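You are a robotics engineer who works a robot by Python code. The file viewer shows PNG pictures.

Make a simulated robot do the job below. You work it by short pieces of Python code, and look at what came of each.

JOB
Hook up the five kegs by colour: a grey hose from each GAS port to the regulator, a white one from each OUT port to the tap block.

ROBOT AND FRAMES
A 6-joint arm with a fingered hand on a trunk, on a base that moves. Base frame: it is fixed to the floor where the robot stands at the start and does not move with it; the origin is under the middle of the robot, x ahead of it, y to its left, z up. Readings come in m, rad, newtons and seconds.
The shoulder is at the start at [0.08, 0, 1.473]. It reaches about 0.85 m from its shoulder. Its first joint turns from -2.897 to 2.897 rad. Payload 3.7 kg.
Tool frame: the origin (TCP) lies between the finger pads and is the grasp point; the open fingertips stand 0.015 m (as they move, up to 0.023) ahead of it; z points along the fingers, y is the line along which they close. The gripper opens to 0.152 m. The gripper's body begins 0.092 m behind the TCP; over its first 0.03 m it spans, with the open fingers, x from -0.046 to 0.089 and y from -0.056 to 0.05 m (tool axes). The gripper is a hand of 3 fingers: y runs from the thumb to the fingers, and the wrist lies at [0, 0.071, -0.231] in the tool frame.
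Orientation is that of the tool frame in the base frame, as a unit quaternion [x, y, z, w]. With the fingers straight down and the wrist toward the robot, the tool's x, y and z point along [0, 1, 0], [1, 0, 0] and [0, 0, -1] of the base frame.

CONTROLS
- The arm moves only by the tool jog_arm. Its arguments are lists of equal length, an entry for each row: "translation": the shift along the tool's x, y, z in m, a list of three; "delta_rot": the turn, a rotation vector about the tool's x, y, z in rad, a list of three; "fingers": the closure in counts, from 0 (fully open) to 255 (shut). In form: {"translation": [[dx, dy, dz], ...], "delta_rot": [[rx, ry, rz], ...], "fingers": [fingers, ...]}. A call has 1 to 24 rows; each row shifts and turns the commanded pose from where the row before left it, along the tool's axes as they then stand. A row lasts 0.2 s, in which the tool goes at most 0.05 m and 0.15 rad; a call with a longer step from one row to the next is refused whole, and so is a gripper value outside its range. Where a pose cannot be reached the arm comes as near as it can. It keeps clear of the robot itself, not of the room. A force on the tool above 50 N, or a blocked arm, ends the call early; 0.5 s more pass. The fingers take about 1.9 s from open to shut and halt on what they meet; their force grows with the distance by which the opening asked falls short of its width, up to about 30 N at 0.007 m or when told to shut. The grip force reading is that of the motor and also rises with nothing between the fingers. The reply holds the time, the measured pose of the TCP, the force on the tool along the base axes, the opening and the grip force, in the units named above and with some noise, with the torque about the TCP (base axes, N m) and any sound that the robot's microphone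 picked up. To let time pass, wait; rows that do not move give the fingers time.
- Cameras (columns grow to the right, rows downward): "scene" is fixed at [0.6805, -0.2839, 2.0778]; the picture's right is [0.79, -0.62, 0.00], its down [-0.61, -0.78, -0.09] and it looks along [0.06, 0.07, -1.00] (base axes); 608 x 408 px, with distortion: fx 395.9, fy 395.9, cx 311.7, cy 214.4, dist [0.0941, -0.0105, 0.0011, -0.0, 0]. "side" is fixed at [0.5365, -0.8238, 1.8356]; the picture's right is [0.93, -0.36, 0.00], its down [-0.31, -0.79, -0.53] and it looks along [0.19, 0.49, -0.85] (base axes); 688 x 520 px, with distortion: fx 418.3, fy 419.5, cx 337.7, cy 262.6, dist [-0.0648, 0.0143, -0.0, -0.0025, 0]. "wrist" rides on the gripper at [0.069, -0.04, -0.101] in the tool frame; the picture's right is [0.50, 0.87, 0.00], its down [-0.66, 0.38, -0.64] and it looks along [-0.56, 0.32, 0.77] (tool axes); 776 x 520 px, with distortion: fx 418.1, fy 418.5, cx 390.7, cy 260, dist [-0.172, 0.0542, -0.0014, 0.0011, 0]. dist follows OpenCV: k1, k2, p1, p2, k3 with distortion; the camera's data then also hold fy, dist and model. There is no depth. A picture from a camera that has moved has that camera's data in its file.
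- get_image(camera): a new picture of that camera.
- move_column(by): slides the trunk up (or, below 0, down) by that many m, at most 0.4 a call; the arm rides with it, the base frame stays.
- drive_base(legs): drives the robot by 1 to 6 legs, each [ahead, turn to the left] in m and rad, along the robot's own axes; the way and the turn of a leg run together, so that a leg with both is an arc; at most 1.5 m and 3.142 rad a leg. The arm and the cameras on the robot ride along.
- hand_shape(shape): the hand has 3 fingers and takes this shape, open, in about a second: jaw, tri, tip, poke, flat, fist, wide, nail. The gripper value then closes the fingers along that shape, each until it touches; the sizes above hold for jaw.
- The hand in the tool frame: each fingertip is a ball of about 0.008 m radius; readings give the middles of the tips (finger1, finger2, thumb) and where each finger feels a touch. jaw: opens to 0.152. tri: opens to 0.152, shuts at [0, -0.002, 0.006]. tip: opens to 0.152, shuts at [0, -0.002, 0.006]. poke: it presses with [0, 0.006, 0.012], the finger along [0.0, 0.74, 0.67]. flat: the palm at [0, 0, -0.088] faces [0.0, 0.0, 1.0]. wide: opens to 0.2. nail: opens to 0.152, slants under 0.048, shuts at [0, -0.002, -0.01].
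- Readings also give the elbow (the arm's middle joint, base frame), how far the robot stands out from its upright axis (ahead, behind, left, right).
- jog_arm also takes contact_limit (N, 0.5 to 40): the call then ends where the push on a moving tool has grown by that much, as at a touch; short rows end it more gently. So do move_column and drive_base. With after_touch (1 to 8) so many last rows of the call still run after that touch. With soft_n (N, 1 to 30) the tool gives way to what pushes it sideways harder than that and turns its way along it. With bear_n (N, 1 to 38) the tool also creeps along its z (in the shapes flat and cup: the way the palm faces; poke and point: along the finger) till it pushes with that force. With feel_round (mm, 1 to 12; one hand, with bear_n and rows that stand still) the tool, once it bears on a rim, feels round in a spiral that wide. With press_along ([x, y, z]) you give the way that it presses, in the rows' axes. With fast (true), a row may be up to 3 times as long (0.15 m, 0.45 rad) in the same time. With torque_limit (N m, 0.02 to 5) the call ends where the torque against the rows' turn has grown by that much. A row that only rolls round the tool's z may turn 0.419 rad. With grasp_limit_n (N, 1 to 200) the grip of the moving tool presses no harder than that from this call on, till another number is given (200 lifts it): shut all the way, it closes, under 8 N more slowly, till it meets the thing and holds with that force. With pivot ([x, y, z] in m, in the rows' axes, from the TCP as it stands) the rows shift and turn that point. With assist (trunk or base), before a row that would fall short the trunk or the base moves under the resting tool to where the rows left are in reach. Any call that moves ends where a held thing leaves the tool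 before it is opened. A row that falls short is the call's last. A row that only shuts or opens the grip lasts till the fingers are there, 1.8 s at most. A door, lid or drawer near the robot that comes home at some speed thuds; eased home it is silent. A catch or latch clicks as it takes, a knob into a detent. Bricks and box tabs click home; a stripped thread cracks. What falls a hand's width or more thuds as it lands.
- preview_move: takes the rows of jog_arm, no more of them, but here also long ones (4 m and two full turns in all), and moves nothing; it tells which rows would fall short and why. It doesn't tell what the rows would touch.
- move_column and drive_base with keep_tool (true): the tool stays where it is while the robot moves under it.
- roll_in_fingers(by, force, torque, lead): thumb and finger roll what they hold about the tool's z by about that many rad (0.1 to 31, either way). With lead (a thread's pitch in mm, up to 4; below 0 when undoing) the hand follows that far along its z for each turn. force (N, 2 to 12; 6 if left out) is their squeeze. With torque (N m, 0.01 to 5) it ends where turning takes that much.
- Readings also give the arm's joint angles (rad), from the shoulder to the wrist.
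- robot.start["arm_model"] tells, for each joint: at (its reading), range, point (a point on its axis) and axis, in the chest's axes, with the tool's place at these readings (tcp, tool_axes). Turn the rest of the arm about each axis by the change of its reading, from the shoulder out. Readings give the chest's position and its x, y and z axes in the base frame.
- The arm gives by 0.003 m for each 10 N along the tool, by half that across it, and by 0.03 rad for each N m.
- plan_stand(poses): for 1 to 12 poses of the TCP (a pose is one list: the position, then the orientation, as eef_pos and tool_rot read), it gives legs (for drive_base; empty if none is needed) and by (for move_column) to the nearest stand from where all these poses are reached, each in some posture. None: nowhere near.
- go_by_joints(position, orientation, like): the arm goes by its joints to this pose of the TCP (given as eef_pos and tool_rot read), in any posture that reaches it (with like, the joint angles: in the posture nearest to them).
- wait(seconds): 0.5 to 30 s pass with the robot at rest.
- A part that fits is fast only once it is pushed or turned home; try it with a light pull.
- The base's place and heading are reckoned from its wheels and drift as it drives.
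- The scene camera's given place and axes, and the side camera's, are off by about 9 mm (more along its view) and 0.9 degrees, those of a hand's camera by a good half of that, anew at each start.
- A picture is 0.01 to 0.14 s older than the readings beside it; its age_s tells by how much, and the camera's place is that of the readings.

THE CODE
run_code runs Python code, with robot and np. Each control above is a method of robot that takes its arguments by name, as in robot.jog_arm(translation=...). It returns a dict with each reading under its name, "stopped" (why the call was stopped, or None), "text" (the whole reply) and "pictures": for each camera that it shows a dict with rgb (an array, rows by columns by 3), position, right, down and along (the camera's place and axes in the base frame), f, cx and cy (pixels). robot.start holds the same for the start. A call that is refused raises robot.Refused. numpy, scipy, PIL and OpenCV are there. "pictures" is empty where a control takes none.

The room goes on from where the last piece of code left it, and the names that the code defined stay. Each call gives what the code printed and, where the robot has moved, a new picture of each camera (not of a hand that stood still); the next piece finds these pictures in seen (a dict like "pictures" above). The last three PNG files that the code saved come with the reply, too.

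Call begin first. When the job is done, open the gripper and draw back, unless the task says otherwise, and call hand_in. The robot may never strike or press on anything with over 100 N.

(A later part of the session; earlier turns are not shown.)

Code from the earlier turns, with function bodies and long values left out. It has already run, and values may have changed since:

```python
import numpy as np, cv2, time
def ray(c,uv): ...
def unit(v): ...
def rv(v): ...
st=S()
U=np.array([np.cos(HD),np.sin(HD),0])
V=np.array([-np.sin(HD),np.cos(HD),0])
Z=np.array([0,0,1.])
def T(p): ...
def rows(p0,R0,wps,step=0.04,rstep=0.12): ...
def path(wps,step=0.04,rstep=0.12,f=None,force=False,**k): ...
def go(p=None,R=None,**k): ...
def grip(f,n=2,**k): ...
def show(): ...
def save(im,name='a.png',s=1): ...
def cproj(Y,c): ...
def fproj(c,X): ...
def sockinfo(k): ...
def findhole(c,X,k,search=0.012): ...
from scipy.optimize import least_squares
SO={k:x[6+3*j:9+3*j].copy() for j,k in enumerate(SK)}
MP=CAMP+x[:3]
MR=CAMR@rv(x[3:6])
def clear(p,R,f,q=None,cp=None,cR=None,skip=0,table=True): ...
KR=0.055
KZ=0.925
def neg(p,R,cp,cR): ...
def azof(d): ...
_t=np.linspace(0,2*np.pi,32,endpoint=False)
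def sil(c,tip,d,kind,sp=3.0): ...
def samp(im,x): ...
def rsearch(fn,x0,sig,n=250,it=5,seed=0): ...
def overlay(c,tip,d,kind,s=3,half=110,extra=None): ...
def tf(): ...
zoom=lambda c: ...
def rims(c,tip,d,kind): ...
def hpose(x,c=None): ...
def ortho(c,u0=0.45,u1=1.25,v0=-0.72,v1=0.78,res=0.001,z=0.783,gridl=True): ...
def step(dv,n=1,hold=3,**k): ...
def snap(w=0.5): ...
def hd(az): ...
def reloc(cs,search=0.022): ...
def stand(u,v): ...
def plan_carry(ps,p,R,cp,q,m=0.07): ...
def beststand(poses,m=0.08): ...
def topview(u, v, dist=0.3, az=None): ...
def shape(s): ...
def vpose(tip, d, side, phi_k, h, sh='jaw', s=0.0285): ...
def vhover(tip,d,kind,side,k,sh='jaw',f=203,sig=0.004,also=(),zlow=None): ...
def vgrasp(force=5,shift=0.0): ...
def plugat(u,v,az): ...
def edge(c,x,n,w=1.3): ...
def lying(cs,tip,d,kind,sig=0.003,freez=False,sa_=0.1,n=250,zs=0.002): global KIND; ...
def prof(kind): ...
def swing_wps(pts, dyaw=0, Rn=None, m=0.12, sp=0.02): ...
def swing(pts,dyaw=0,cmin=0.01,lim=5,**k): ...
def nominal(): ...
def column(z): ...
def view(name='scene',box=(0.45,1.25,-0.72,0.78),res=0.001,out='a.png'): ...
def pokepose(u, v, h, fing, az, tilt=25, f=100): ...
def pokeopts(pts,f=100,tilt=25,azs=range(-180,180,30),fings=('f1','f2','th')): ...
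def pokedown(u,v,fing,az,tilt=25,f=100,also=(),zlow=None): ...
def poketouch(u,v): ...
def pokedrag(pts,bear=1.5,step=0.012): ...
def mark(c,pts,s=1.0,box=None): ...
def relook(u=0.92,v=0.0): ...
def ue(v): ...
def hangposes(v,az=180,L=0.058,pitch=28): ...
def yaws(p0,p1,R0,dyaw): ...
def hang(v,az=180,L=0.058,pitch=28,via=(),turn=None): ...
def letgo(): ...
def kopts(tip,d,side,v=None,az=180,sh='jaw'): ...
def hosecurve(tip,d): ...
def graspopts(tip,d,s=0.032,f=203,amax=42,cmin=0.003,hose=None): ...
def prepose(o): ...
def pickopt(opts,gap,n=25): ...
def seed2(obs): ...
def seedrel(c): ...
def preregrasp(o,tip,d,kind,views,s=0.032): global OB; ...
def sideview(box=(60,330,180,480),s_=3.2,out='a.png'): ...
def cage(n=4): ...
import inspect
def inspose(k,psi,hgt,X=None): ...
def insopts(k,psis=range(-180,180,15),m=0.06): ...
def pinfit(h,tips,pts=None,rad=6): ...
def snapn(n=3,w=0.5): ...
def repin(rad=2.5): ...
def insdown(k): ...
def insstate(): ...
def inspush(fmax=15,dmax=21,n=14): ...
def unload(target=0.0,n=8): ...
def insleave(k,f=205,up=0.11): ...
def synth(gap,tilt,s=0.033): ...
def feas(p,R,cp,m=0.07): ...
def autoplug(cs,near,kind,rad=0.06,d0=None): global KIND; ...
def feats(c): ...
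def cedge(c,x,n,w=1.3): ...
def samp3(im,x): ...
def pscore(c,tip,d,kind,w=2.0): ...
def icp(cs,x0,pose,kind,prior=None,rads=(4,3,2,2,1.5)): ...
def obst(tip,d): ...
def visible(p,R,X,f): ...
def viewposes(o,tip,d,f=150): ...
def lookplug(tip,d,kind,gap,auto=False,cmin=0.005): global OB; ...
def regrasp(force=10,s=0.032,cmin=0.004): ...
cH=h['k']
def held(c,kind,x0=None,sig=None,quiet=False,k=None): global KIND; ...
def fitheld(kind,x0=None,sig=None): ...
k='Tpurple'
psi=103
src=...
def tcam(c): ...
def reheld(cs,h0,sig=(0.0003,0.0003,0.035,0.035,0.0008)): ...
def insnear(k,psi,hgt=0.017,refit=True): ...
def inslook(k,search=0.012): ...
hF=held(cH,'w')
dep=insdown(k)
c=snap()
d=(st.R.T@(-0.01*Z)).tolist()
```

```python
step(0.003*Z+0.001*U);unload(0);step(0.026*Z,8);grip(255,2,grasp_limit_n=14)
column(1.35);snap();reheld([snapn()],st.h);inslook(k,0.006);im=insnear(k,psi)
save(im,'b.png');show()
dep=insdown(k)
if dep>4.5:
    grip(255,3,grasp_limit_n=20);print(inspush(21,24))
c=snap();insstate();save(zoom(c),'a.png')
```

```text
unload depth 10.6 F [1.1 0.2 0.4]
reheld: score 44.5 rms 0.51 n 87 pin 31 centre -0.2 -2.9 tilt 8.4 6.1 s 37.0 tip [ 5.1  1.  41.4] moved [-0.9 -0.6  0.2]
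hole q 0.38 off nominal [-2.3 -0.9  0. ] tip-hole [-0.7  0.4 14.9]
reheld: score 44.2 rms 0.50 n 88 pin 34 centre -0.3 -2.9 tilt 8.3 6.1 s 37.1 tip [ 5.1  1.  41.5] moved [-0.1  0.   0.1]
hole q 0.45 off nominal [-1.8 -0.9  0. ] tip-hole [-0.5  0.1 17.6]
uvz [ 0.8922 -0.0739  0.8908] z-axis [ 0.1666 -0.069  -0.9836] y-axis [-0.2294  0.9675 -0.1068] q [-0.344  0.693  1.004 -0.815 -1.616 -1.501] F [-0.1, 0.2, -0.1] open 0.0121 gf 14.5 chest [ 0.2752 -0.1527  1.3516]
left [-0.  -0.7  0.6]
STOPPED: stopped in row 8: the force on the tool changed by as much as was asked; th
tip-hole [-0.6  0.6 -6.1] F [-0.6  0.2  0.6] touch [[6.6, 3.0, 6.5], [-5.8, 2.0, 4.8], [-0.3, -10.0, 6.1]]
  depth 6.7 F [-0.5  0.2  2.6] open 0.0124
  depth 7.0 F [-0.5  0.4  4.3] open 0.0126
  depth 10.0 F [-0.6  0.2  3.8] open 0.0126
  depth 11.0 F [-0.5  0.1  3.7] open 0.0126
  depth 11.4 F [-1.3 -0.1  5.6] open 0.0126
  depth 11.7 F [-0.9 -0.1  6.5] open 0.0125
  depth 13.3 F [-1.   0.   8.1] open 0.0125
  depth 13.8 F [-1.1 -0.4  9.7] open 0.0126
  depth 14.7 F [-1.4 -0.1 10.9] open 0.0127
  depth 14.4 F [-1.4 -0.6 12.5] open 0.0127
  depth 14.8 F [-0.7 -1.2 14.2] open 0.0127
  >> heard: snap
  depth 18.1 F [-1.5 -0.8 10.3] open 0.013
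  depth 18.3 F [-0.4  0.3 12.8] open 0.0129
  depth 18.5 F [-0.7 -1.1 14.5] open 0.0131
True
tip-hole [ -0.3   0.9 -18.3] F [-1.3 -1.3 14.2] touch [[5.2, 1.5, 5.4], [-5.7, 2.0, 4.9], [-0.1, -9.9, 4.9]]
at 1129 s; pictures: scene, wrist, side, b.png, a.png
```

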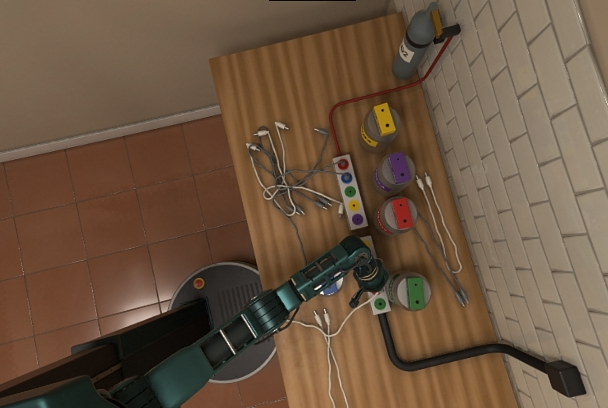

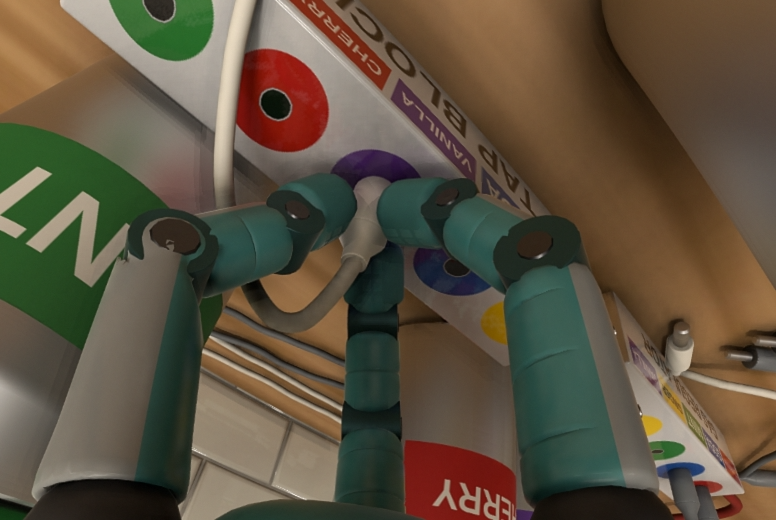

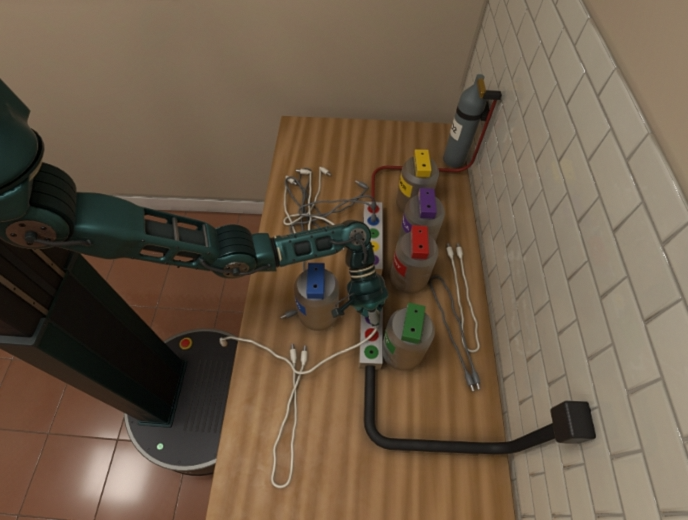

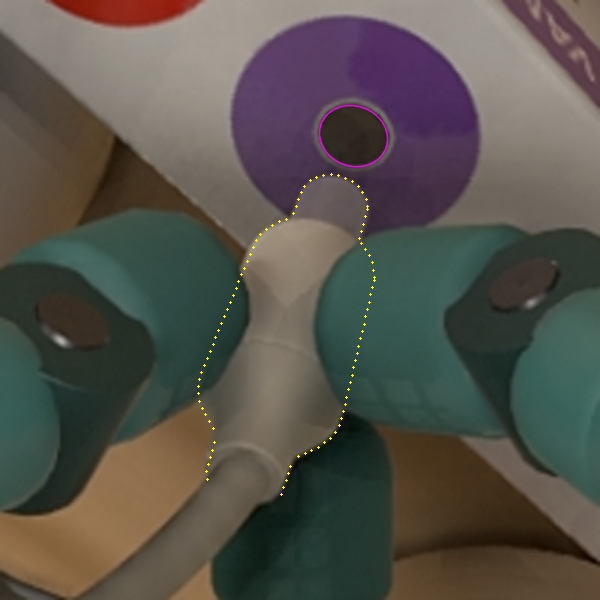

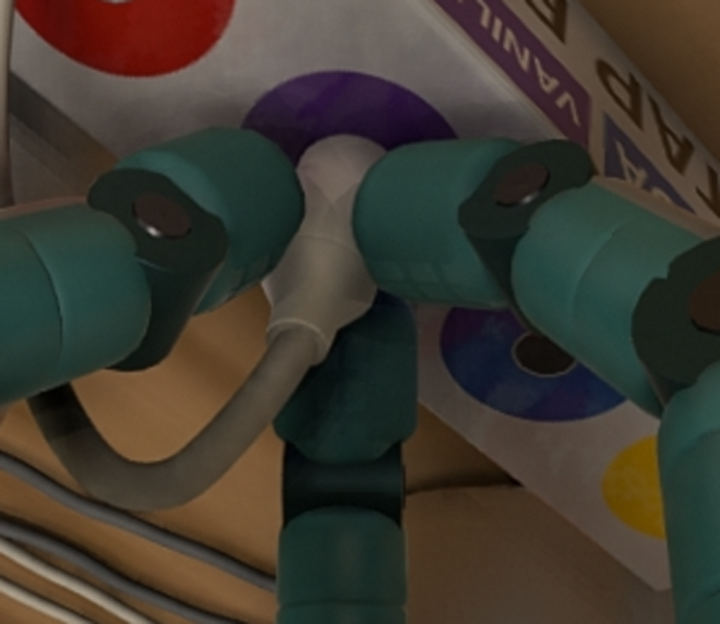

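```python
c=insleave(k,f=210,up=0.13);reloc(c,0.008)
go(st.p+0.06*Z,step=0.02);column(1.473);grip(0,3)
c=topview(0.70,-0.24,0.36);cT=c
save(ortho(c,0.45,0.98,-0.56,0.06,0.0006),'a.png');show()
```

```text
unload depth 17.6 F [ 0.4  0.9 -0.7]
  unload depth 17.4 F [-0.4  0.3 -3.5]
  unload depth 17.7 F [ 0.9 -0.4  0.1]
pull test ok ['Rblue', 'Rred', 'Tpurple']
reloc n 3 of 3 shift [3.1 0.1 0. ] turn 0.33 deg res 0.7
uvz [ 0.6648 -0.2435  1.0128] z-axis [-0.2107 -0.5638 -0.7986] y-axis [-0.5166  0.7577 -0.3987] q [-0.307  0.103  1.723 -1.241 -1.765 -2.276] F [0.0, -0.7, -0.2] open 0.1511 gf 0.0 chest [ 0.2792 -0.1569  1.4724]
at 1161 s; pictures: scene, wrist, side, a.png
```

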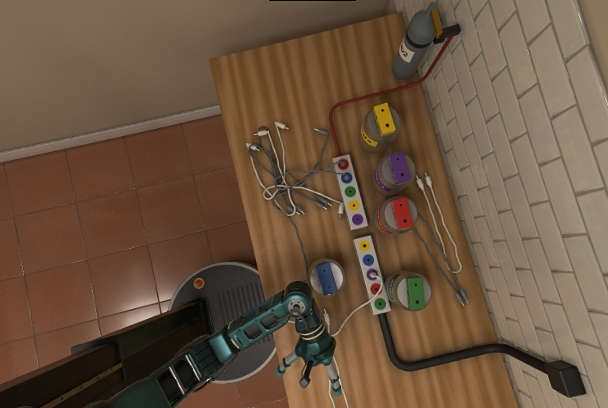

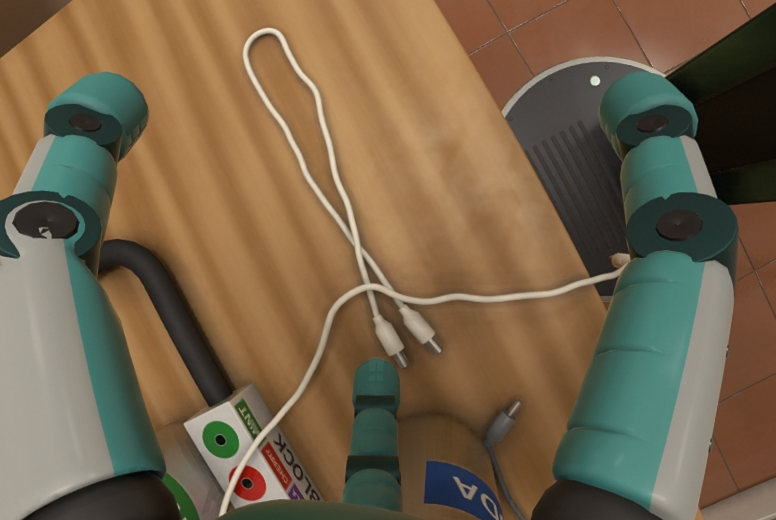

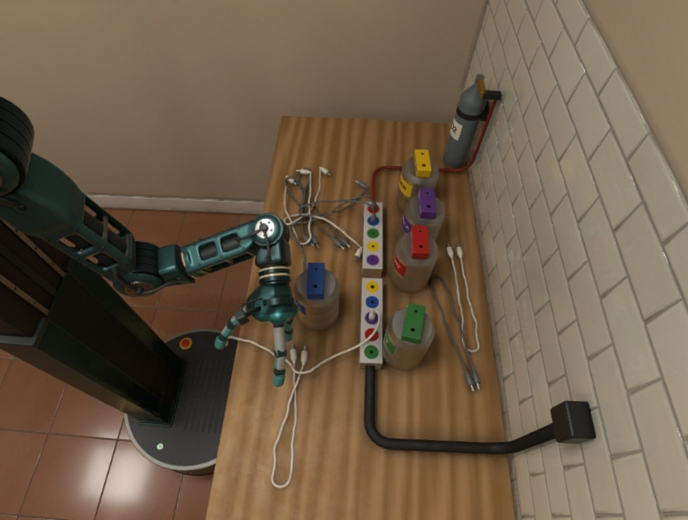

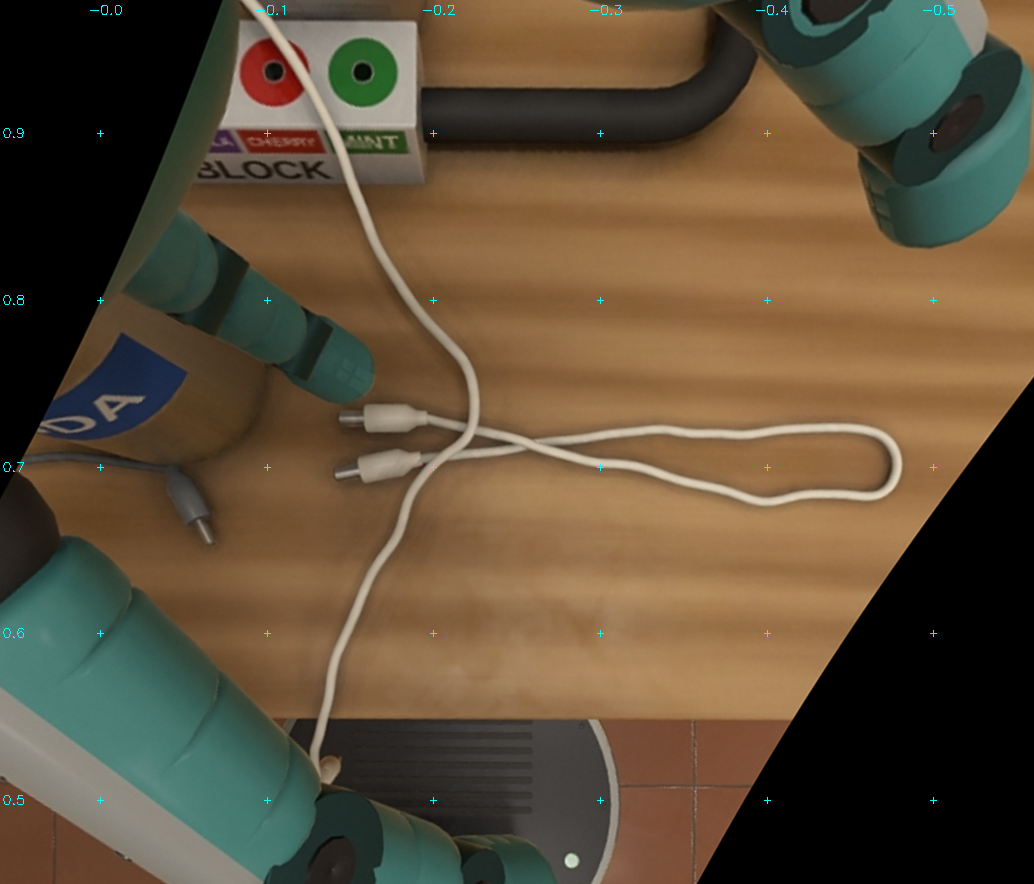

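```python
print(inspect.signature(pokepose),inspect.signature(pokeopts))
pokeopts([(0.635,-0.166),(0.562,-0.125)])
```

```text
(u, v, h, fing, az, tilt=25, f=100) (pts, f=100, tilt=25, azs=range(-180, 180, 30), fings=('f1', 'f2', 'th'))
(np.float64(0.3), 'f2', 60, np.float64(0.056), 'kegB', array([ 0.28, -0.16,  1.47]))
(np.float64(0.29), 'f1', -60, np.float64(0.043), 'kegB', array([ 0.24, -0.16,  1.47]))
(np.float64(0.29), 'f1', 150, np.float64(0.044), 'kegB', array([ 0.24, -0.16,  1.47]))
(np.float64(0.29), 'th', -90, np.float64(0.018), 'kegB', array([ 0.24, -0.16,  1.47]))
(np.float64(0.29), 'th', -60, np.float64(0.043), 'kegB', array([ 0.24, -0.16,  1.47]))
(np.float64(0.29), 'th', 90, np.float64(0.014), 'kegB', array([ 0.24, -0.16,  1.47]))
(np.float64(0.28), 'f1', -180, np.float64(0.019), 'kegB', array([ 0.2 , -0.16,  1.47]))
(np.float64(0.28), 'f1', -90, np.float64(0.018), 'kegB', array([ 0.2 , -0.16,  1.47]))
at 1161 s; pictures: none, as the robot has not moved
```

```python
c=pokedown(0.640,-0.165,'f1',-60,also=[(0.562,-0.125)]);save(mark(c,[(0.640,-0.165),(0.562,-0.125)]),'a.png');show()
```

```text
stand -> [ 0.237 -0.156  1.473]
uvz [ 0.6166 -0.1248  0.846 ] z-axis [-0.2104  0.364  -0.9073] y-axis [-0.5224 -0.8263 -0.2104] q [ 0.333  0.141  1.18   0.965 -1.536  1.747] F [-0.2, -0.7, -0.5] open 0.0925 gf 0.1 chest [ 0.2395 -0.1559  1.4727]
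at 1176 s; pictures: scene, wrist, side, a.png
```

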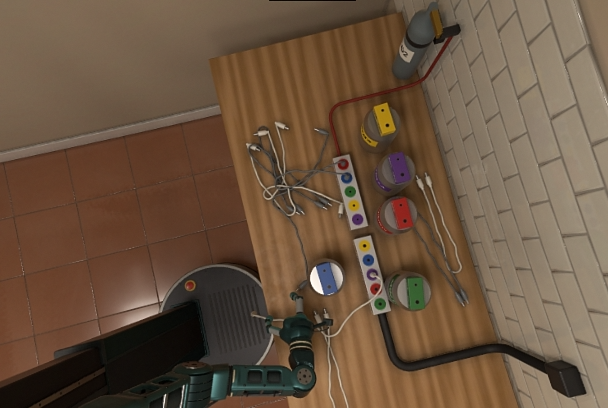

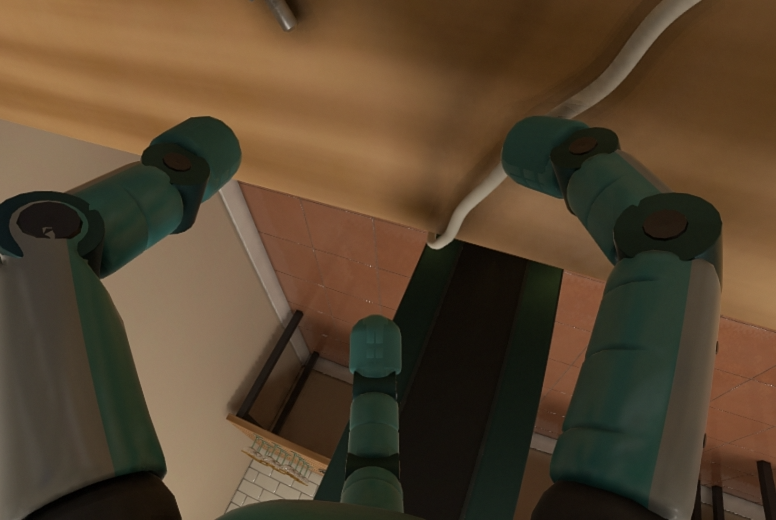

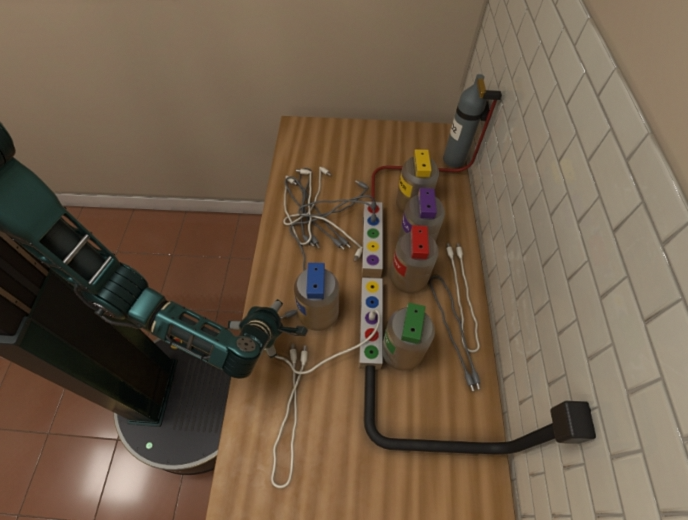

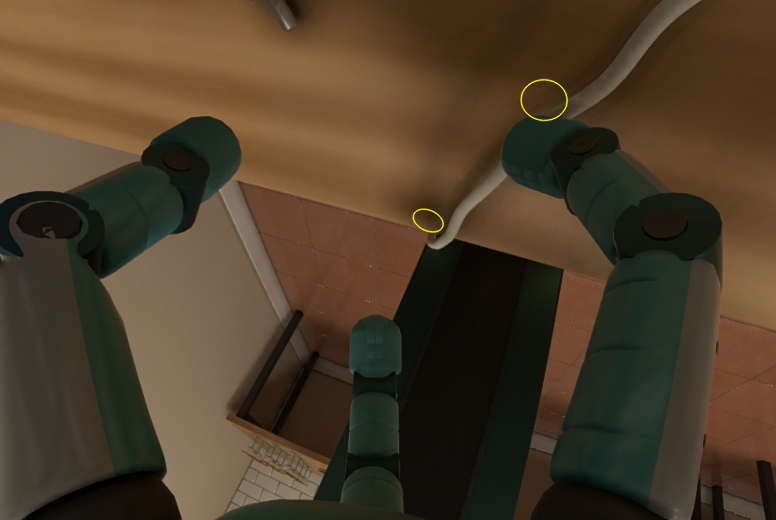

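```python
src='''
def hosept(c1,px,c2,line):
    o,dv=ray(c1,px);best=None;line=np.array(line,float)
    for s in np.arange(0.05,0.6,0.0005):
        X=o+s*dv;uv=fproj(c2,X);a,b=line[:-1],line[1:];t=np.clip(((uv-a)*(b-a)).sum(1)/((b-a)**2).sum(1),0,1);e=np.linalg.norm(a+t[:,None]*(b-a)-uv,axis=1).min()
        if best is None or e<best[0]: best=(e,X)
    print(px,'->',T(best[1]),'err %.1f'%best[0]);return best[1]
'''
exec(src);open('/workdir/runs/start0/lib9.py','a').write(src)
line=[(350,293),(372,287),(392,294),(410,300),(440,299),(470,297),(500,299),(530,297),(560,290),(600,279)]
for px in [(570,108),(610,78),(490,182),(465,206)]: hosept(c,px,cT,line)
```

```text
(570, 108) -> [ 0.6477 -0.1736  0.7975] err 0.1
(610, 78) -> [ 0.6623 -0.1814  0.802 ] err 0.0
(490, 182) -> [ 0.6112 -0.1535  0.7994] err 0.1
(465, 206) -> [ 0.5876 -0.1442  0.7918] err 0.0
at 1176 s; pictures: none, as the robot has not moved
```

```python
p,R=pokepose(0.636,-0.1665,0.03,*st.poke);go(p,R)
hh=poketouch(0.636,-0.1665)
if hh>0.003: pokedrag([(0.60,-0.145),(0.560,-0.122)],bear=2,step=0.008)
c=snap();save(c['rgb'],'a.png');go(st.p+0.04*Z,step=0.01)
```

```text
STOPPED: stopped in row 13: the force on the tool changed by as much as was asked; t
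touch height 5.7 None
 at [ 0.577 -0.104  0.822] F [ 2.  -0.4  2.9]
 at [ 0.536 -0.079  0.822] F [ 1.7 -0.   2. ]
at 1187 s; pictures: scene, wrist, side, a.png
```

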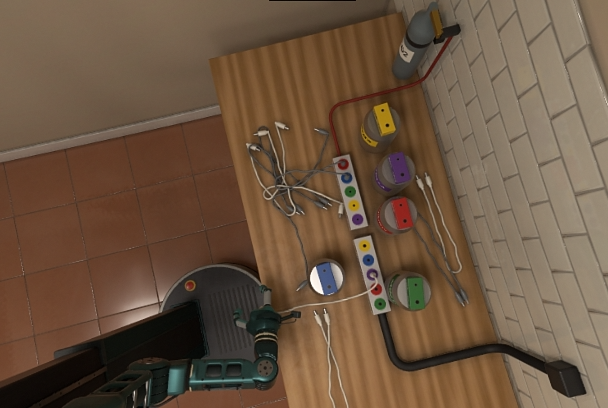

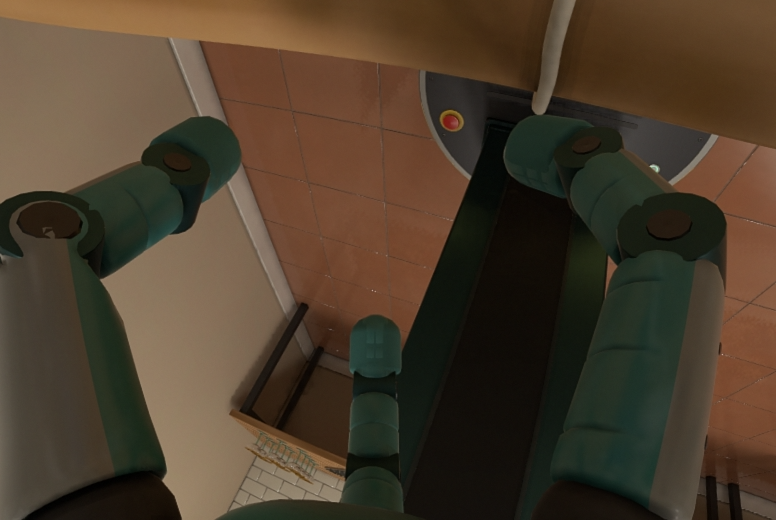

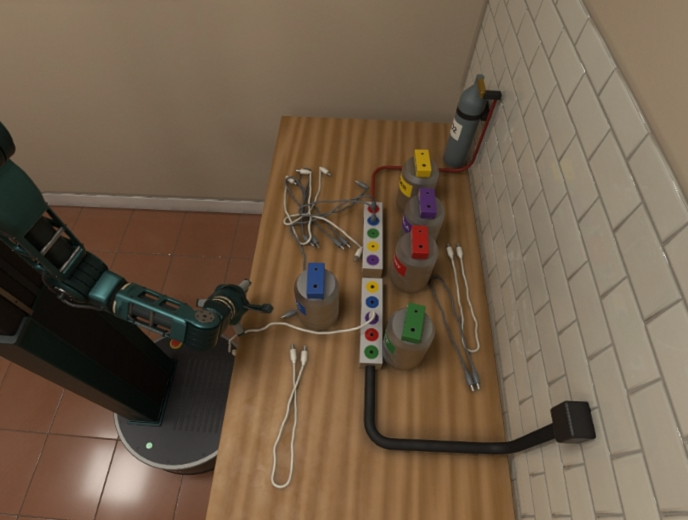

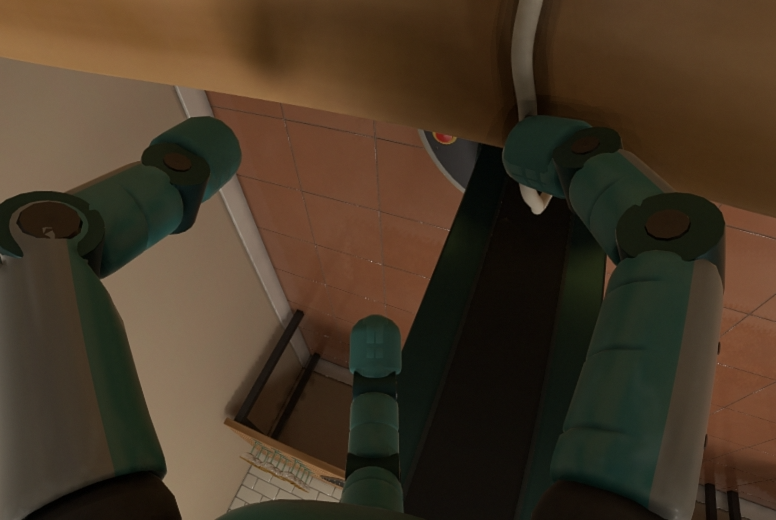

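```python
go(st.p+0.1*Z,step=0.03);grip(0,3)
c=topview(0.70,-0.24,0.33);cT=c
tip,d=lying(cT,*plugat(0.695,-0.142,100),'w',sig=0.003);t2,d2=lying(cT,*plugat(0.729,-0.145,88),'w',sig=0.003)
save(ortho(c,0.45,0.98,-0.56,0.06,0.0006),'a.png')
for side in (1,-1): kopts(tip,d,side,-0.30)
```

```text
fit score 0.97 rms 0.26 n 76 tip [ 0.6937 -0.1426  0.787 ] az 103.1 el 0.0 moved [-1.3 -0.6 -0. ]
fit score 0.94 rms 0.22 n 73 tip [ 0.7288 -0.1449  0.787 ] az 89.5 el 0.0 moved [-0.2  0.1 -0. ]
side 1 k 0 phi -167 [ 0.24 -0.16  1.47] q7 -1.84 clr 0.014 kegB hang [ 0.2  -0.16  1.47] q7 1.57
side 1 k 1 phi -47 [ 0.24 -0.16  1.47] q7 1.35 clr 0.014 kegB hang [ 0.08 -0.15  1.47] q7 0.08
side -1 k 1 phi 133 [ 0.28 -0.16  1.47] q7 -0.99 clr 0.007 headB hang none
side -1 k 2 phi -107 [ 0.24 -0.16  1.47] q7 2.59 clr 0.037 kegB hang [ 0.08 -0.15  1.47] q7 0.91
at 1198 s; pictures: scene, wrist, side, a.png
```

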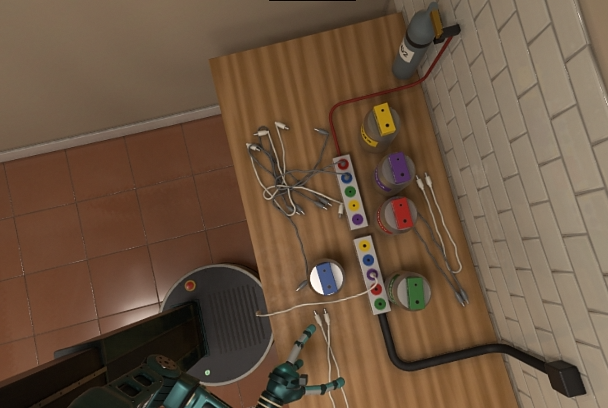

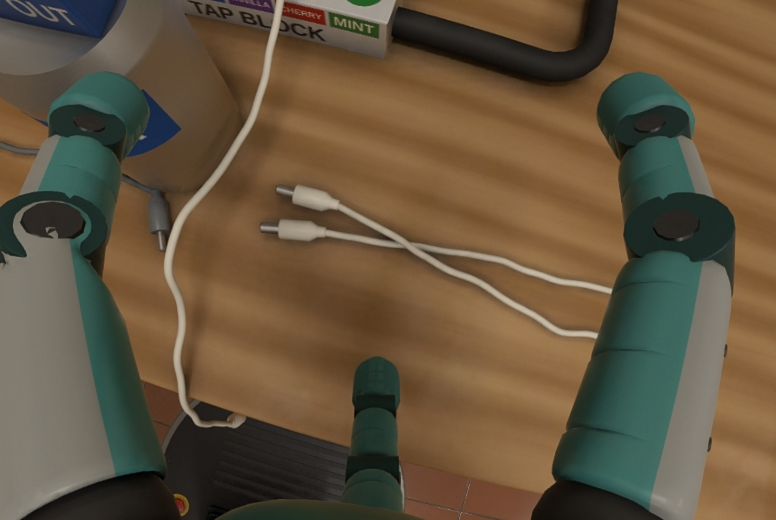

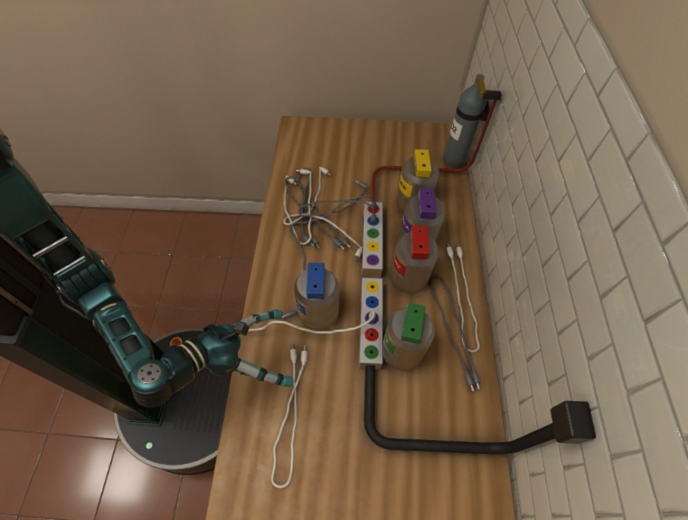

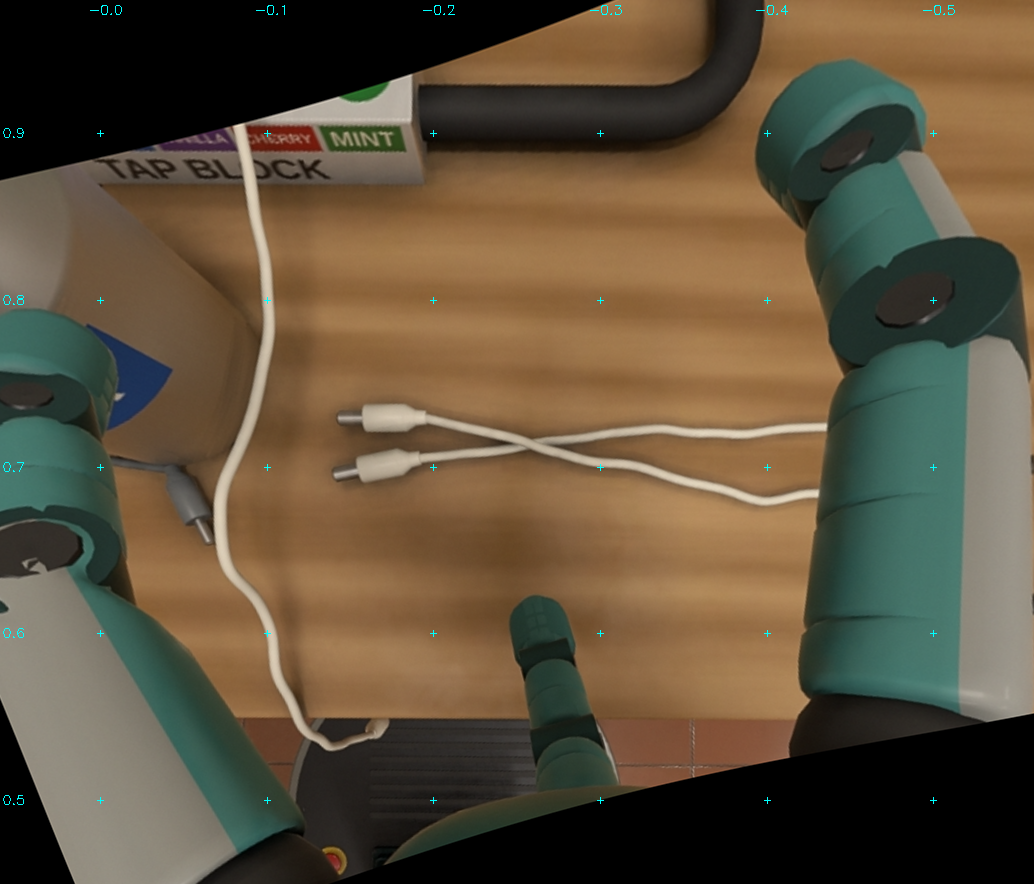

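```python
pts=[(0.712,-0.148),(0.690,-0.158),(0.672,-0.176)]
pokeopts(pts)
```

```text
(np.float64(0.25), 'f2', 150, np.float64(0.009), 'kegB', array([ 0.24, -0.16,  1.42]))
at 1198 s; pictures: none, as the robot has not moved
```

```python
pokeopts(pts,f=150,tilt=20);print();pokeopts(pts,f=170,tilt=25)
```

```text
(np.float64(0.25), 'f2', 150, np.float64(0.009), 'kegB', array([ 0.24, -0.16,  1.42]))
at 1198 s; pictures: none, as the robot has not moved
```

```python
for fing in ('f1','f2','th'):
  for az in (-180,-150,-120,-90,-60):
    L=[pokepose(u,v,0,fing,az,22,170) for u,v in pts];cl=min(clear(p+0.002*Z,R,170,table=False) for p,R in L);b=beststand([(L[0][0]+0.06*Z,L[0][1])]+L)
    print(fing,az,'%.3f %s %d'%cl,None if b is None else T(b[1]).round(2))
print(KR,KZ)
```

```text
f1 -180 -0.012 kegB 10 [ 0.24 -0.16  1.47]
f1 -150 -0.015 kegB 10 [ 0.24 -0.16  1.42]
f1 -120 -0.001 kegB 7 [ 0.28 -0.16  1.47]
f1 -90 -0.008 kegB 14 [ 0.24 -0.16  1.47]
f1 -60 -0.018 kegB 17 [ 0.28 -0.16  1.47]
f2 -180 -0.012 kegB 17 [ 0.24 -0.16  1.47]
f2 -150 -0.015 kegB 17 [ 0.24 -0.16  1.47]
f2 -120 -0.020 kegB 23 [ 0.28 -0.16  1.47]
f2 -90 -0.017 kegB 23 None
f2 -60 -0.018 kegB 3 None
th -180 -0.012 kegB 3 [ 0.24 -0.16  1.47]
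th -150 -0.015 kegB 3 [ 0.24 -0.16  1.47]
th -120 -0.001 kegB 0 [ 0.24 -0.16  1.47]
th -90 -0.008 kegB 7 [ 0.24 -0.16  1.47]
th -60 -0.018 kegB 10 [ 0.24 -0.16  1.47]
0.055 0.925
at 1198 s; pictures: none, as the robot has not moved
```

```python
c=pokedown(*pts[0],'f2',150,also=pts[1:]);save(mark(c,pts),'a.png');show()
```

```text
uvz [ 0.7533 -0.1721  0.848 ] z-axis [ 0.3631 -0.2069 -0.9085] y-axis [-0.8242 -0.526  -0.2097] q [ 0.007  0.024  1.335  0.468 -0.44   2.128] F [0.4, 1.1, 1.0] open 0.0922 gf 0.1 chest [ 0.2396 -0.1559  1.4727]
at 1206 s; pictures: scene, wrist, side, a.png
```

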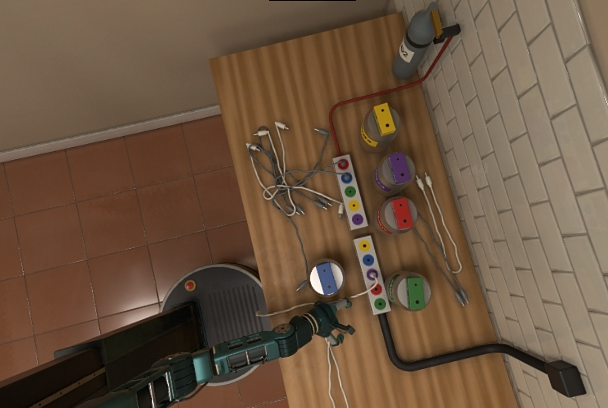

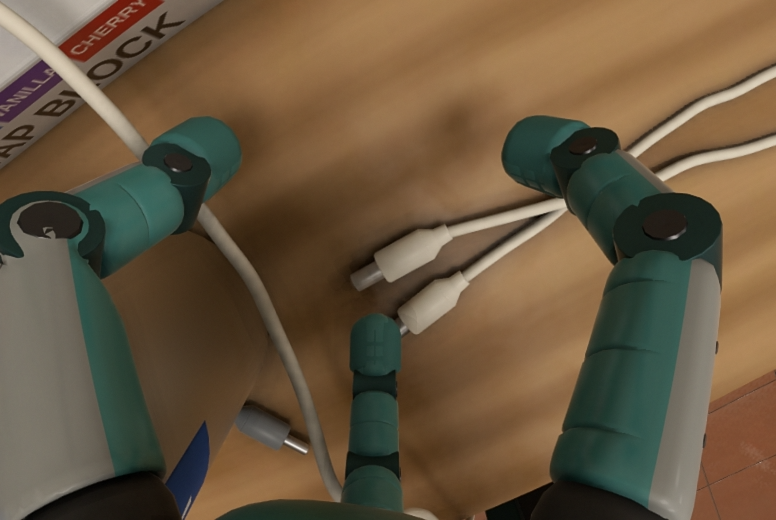

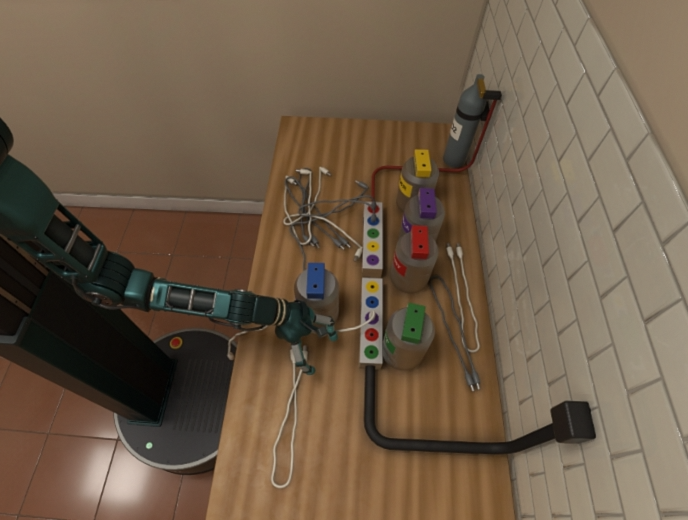

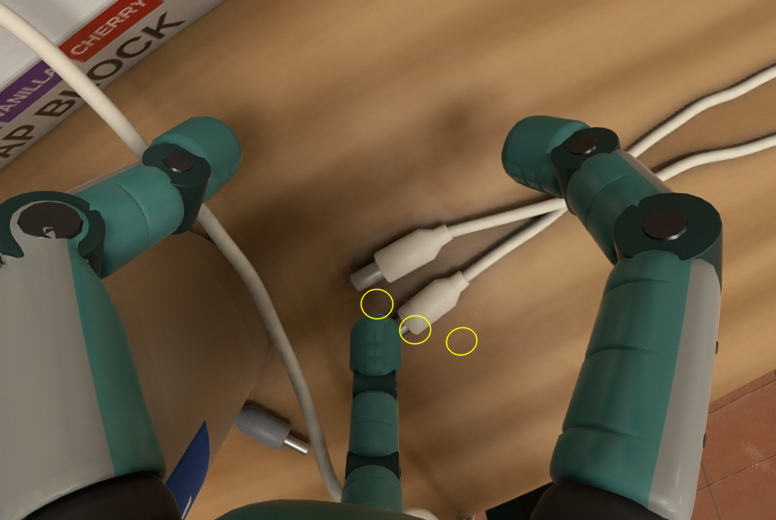

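```python
src='''
def sweep(pts,lift=0.0015,step_=0.008):
    z=st.p[2]+lift;wp=[(np.r_[st.p[:2],z],st.R)]
    for u,v in pts:
        p=pokepose(u,v,0,*st.poke)[0];p[2]=z;wp.append((p,st.R))
    r=path(wp,step=step_,contact_limit=3);return not r['stopped']
'''
exec(src);open('/workdir/runs/start0/lib9.py','a').write(src)
hh=poketouch(*pts[0])
if hh<0.004: print(sweep(pts[1:]+[(0.664,-0.184)]))
go(st.p+0.05*Z,step=0.012);c=snap();save(ortho(c,0.58,0.82,-0.32,-0.06,0.0004),'a.png')
```

```text
STOPPED: stopped in row 16: the force on the tool changed by as much as was asked; t
touch height 1.7 [None, [-0.0478, 0.0289, 0.0162], None]
True
at 1216 s; pictures: scene, wrist, side, a.png
```

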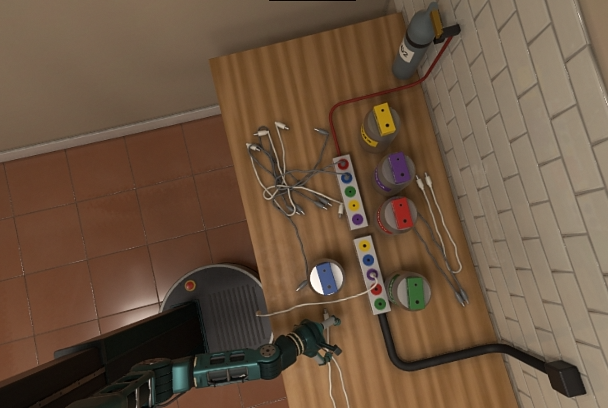

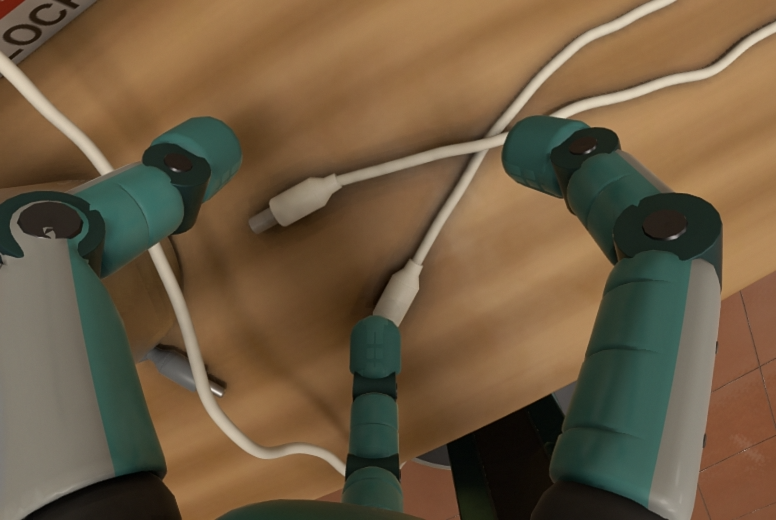

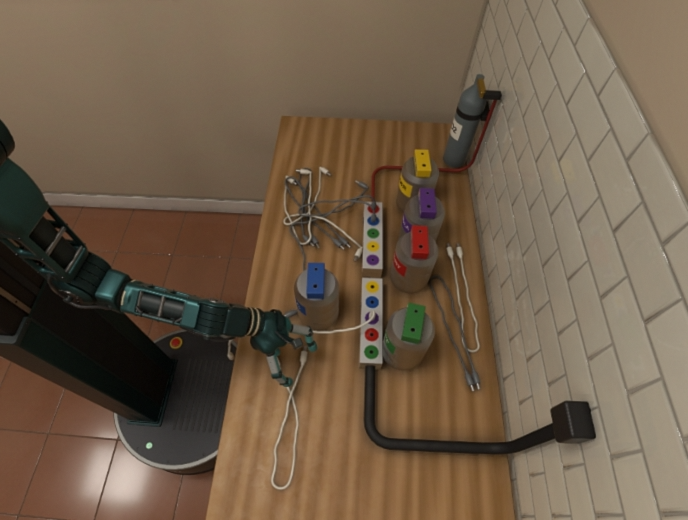

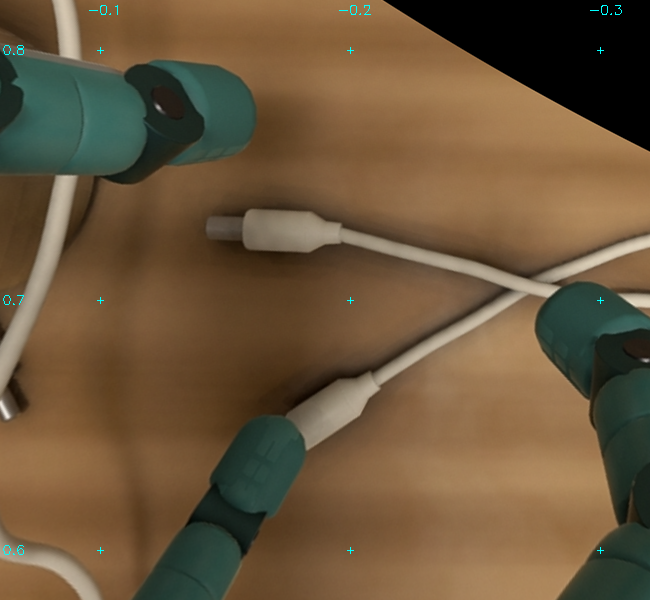

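```python
src='''
def kopts(tip,d,v,az=180,sh='jaw',L=0.105,pitch=34,sides=(1,-1),turn=None):
    out=[]
    for side in sides:
      for k in (0,1,2):
        p,R=vpose(tip,d,side,k,0,sh);b=beststand([(p,R),(p+0.06*Z,R)])
        if b is None: continue
        q=neg(p,R,b[1],st.cR);cl=clear(p,R,203,table=False)
        sv=(getattr(st,'Rn',None),getattr(st,'dT',None),getattr(st,'mT',None));st.Rn=R;st.dT=R.T@d;st.mT=np.zeros(3);A,B=hangposes(v,az,L,pitch);st.Rn,st.dT,st.mT=sv
        dy=(az-azof(d)+180)%360-180
        if turn is not None and dy*turn<0: dy+=360*turn
        wp=yaws(p+0.03*Z,A[0],R,dy);wp[-1]=A;ps=rows(p+0.03*Z,R,wp+[B],0.02,0.12)[2]
        plan,cp=plan_carry(ps,p+0.03*Z,R,b[1],q)
        print('side',side,'k',k,'phi',round((azof(d)+90*side+120*k+180)%360-180),T(b[1]).round(2),'q7 %.2f'%q[5],'clr %.3f %s'%cl[:2],'hang',('fails at %d/%d'%(cp,len(ps))) if plan is None else (len(plan),T(cp).round(2)))
'''
exec(src);open('/workdir/runs/start0/lib9.py','a').write(src)
tip,d=lying(c,*plugat(0.638,-0.167,124),'w',sig=0.002)
kopts(tip,d,-0.28)
```

```text
fit score 0.65 rms 0.15 n 70 tip [ 0.6404 -0.1669  0.787 ] az 123.7 el 0.0 moved [2.4 0.1 0. ]
side 1 k 0 phi -146 [ 0.24 -0.16  1.47] q7 -2.42 clr 0.066 kegB hang fails at 3/17
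side 1 k 1 phi -26 [ 0.24 -0.16  1.47] q7 1.06 clr 0.021 kegB hang (4, array([ 0.04, -0.15,  1.47]))
side -1 k 1 phi 154 [ 0.24 -0.16  1.47] q7 -1.32 clr 0.058 headB hang fails at 16/17
side -1 k 2 phi -86 [ 0.24 -0.16  1.47] q7 1.96 clr 0.065 kegB hang (1, array([ 0.12, -0.15,  1.47]))
at 1216 s; pictures: none, as the robot has not moved
```

```python
src='''
def vgrasp(force=5,hmax=0.004):
    k=st.pick;p,R=vpose(k['tip'],k['d'],k['side'],k['k'],0.019,k['sh']);go(p,R,step=0.01,contact_limit=3)
    r=go(p-0.026*Z,R,step=0.0015,contact_limit=2.5);hh=st.p[2]-(p[2]-0.019);print('touch height %.1f'%(1000*hh),r.get('touch'))
    if hh>hmax: return False
    grip(255,4,grasp_limit_n=force,bear_n=4)
    go(st.p+0.015*Z,step=0.005);snap();tf()
    st.dT=R.T@k['d'];st.mT=st.R.T@(0.0045*hd(azof(k['d'])+90*k['side']))+[0,0,0.006 if k['sh']=='jaw' else -0.0105]
    t=st.r.get('touch');return t is not None and all(x is not None for x in t)
def letgo(kind,dv=0.06):
    grip(180,3);c0=snap(0.5);t0,d0=seedrel(c0);go(st.p+0.05*Z-0.012*U,step=0.015);ims=[snap(1.5)]
    for sgn in (1,-1):
        p=st.p+sgn*dv*V-0.005*Z
        if feas(p,st.R,st.cp,0.02) is not None and visible(p,st.R,np.array([t0-0.028*d0-0.02*Z]),180)>0.01: break
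    go(p,step=0.02);ims.append(snap(1.0));st.ims=ims
    t,d=autoplug(ims,t0-0.028*d0-0.025*Z+0.01*U,kind,d0=unit(d0-Z))
    save(np.hstack([overlay(c,t,d,kind,s=2,half=110) for c in ims]),'b.png');return t,d
'''
exec(src);open('/workdir/runs/start0/lib9.py','a').write(src)
save(vhover(tip,d,'w',-1,2),'a.png')
if st.fit>0.6 and vgrasp(6):
    nominal()
    if hang(-0.28,az=180,L=0.105,pitch=34): tH,dH=letgo('w')
```

```text
fit score 0.74 rms 0.30 n 122 tip [ 0.6406 -0.1663  0.787 ] az 123.7 el 0.0 moved [0.2 0.6 0. ]
STOPPED: stopped in row 13: the force on the tool changed by as much as was asked; t
touch height 2.1 None
  f 255 r [15.5 15.9 19. ] z [5.8 4.6 6.1] open 0.02 gf 4.7 touch [[0.0121, 0.0024, 0.007], [-0.0132, 0.0028, 0.0044], [-0.0008, -0.0121, 0.007]] F [ 0.1  0.  -0.3]
  stand -> [ 0.124 -0.155  1.471]
  f 255 r [15.5 15.4 18. ] z [5.8 6.2 5.7] open 0.0194 gf 4.4 touch [[0.0117, 0.002, 0.0072], [-0.0127, 0.0025, 0.0049], [-0.0002, -0.0117, 0.0072]] F [ 0.4 -0.   0.3]
fit score 0.86 rms 0.15 n 187 tip [ 0.4785 -0.2419  0.6789] az 140.9 el -54.8 moved [-8.7  1.9 -1.6]
at 1250 s; pictures: scene, wrist, side, a.png, b.png
```

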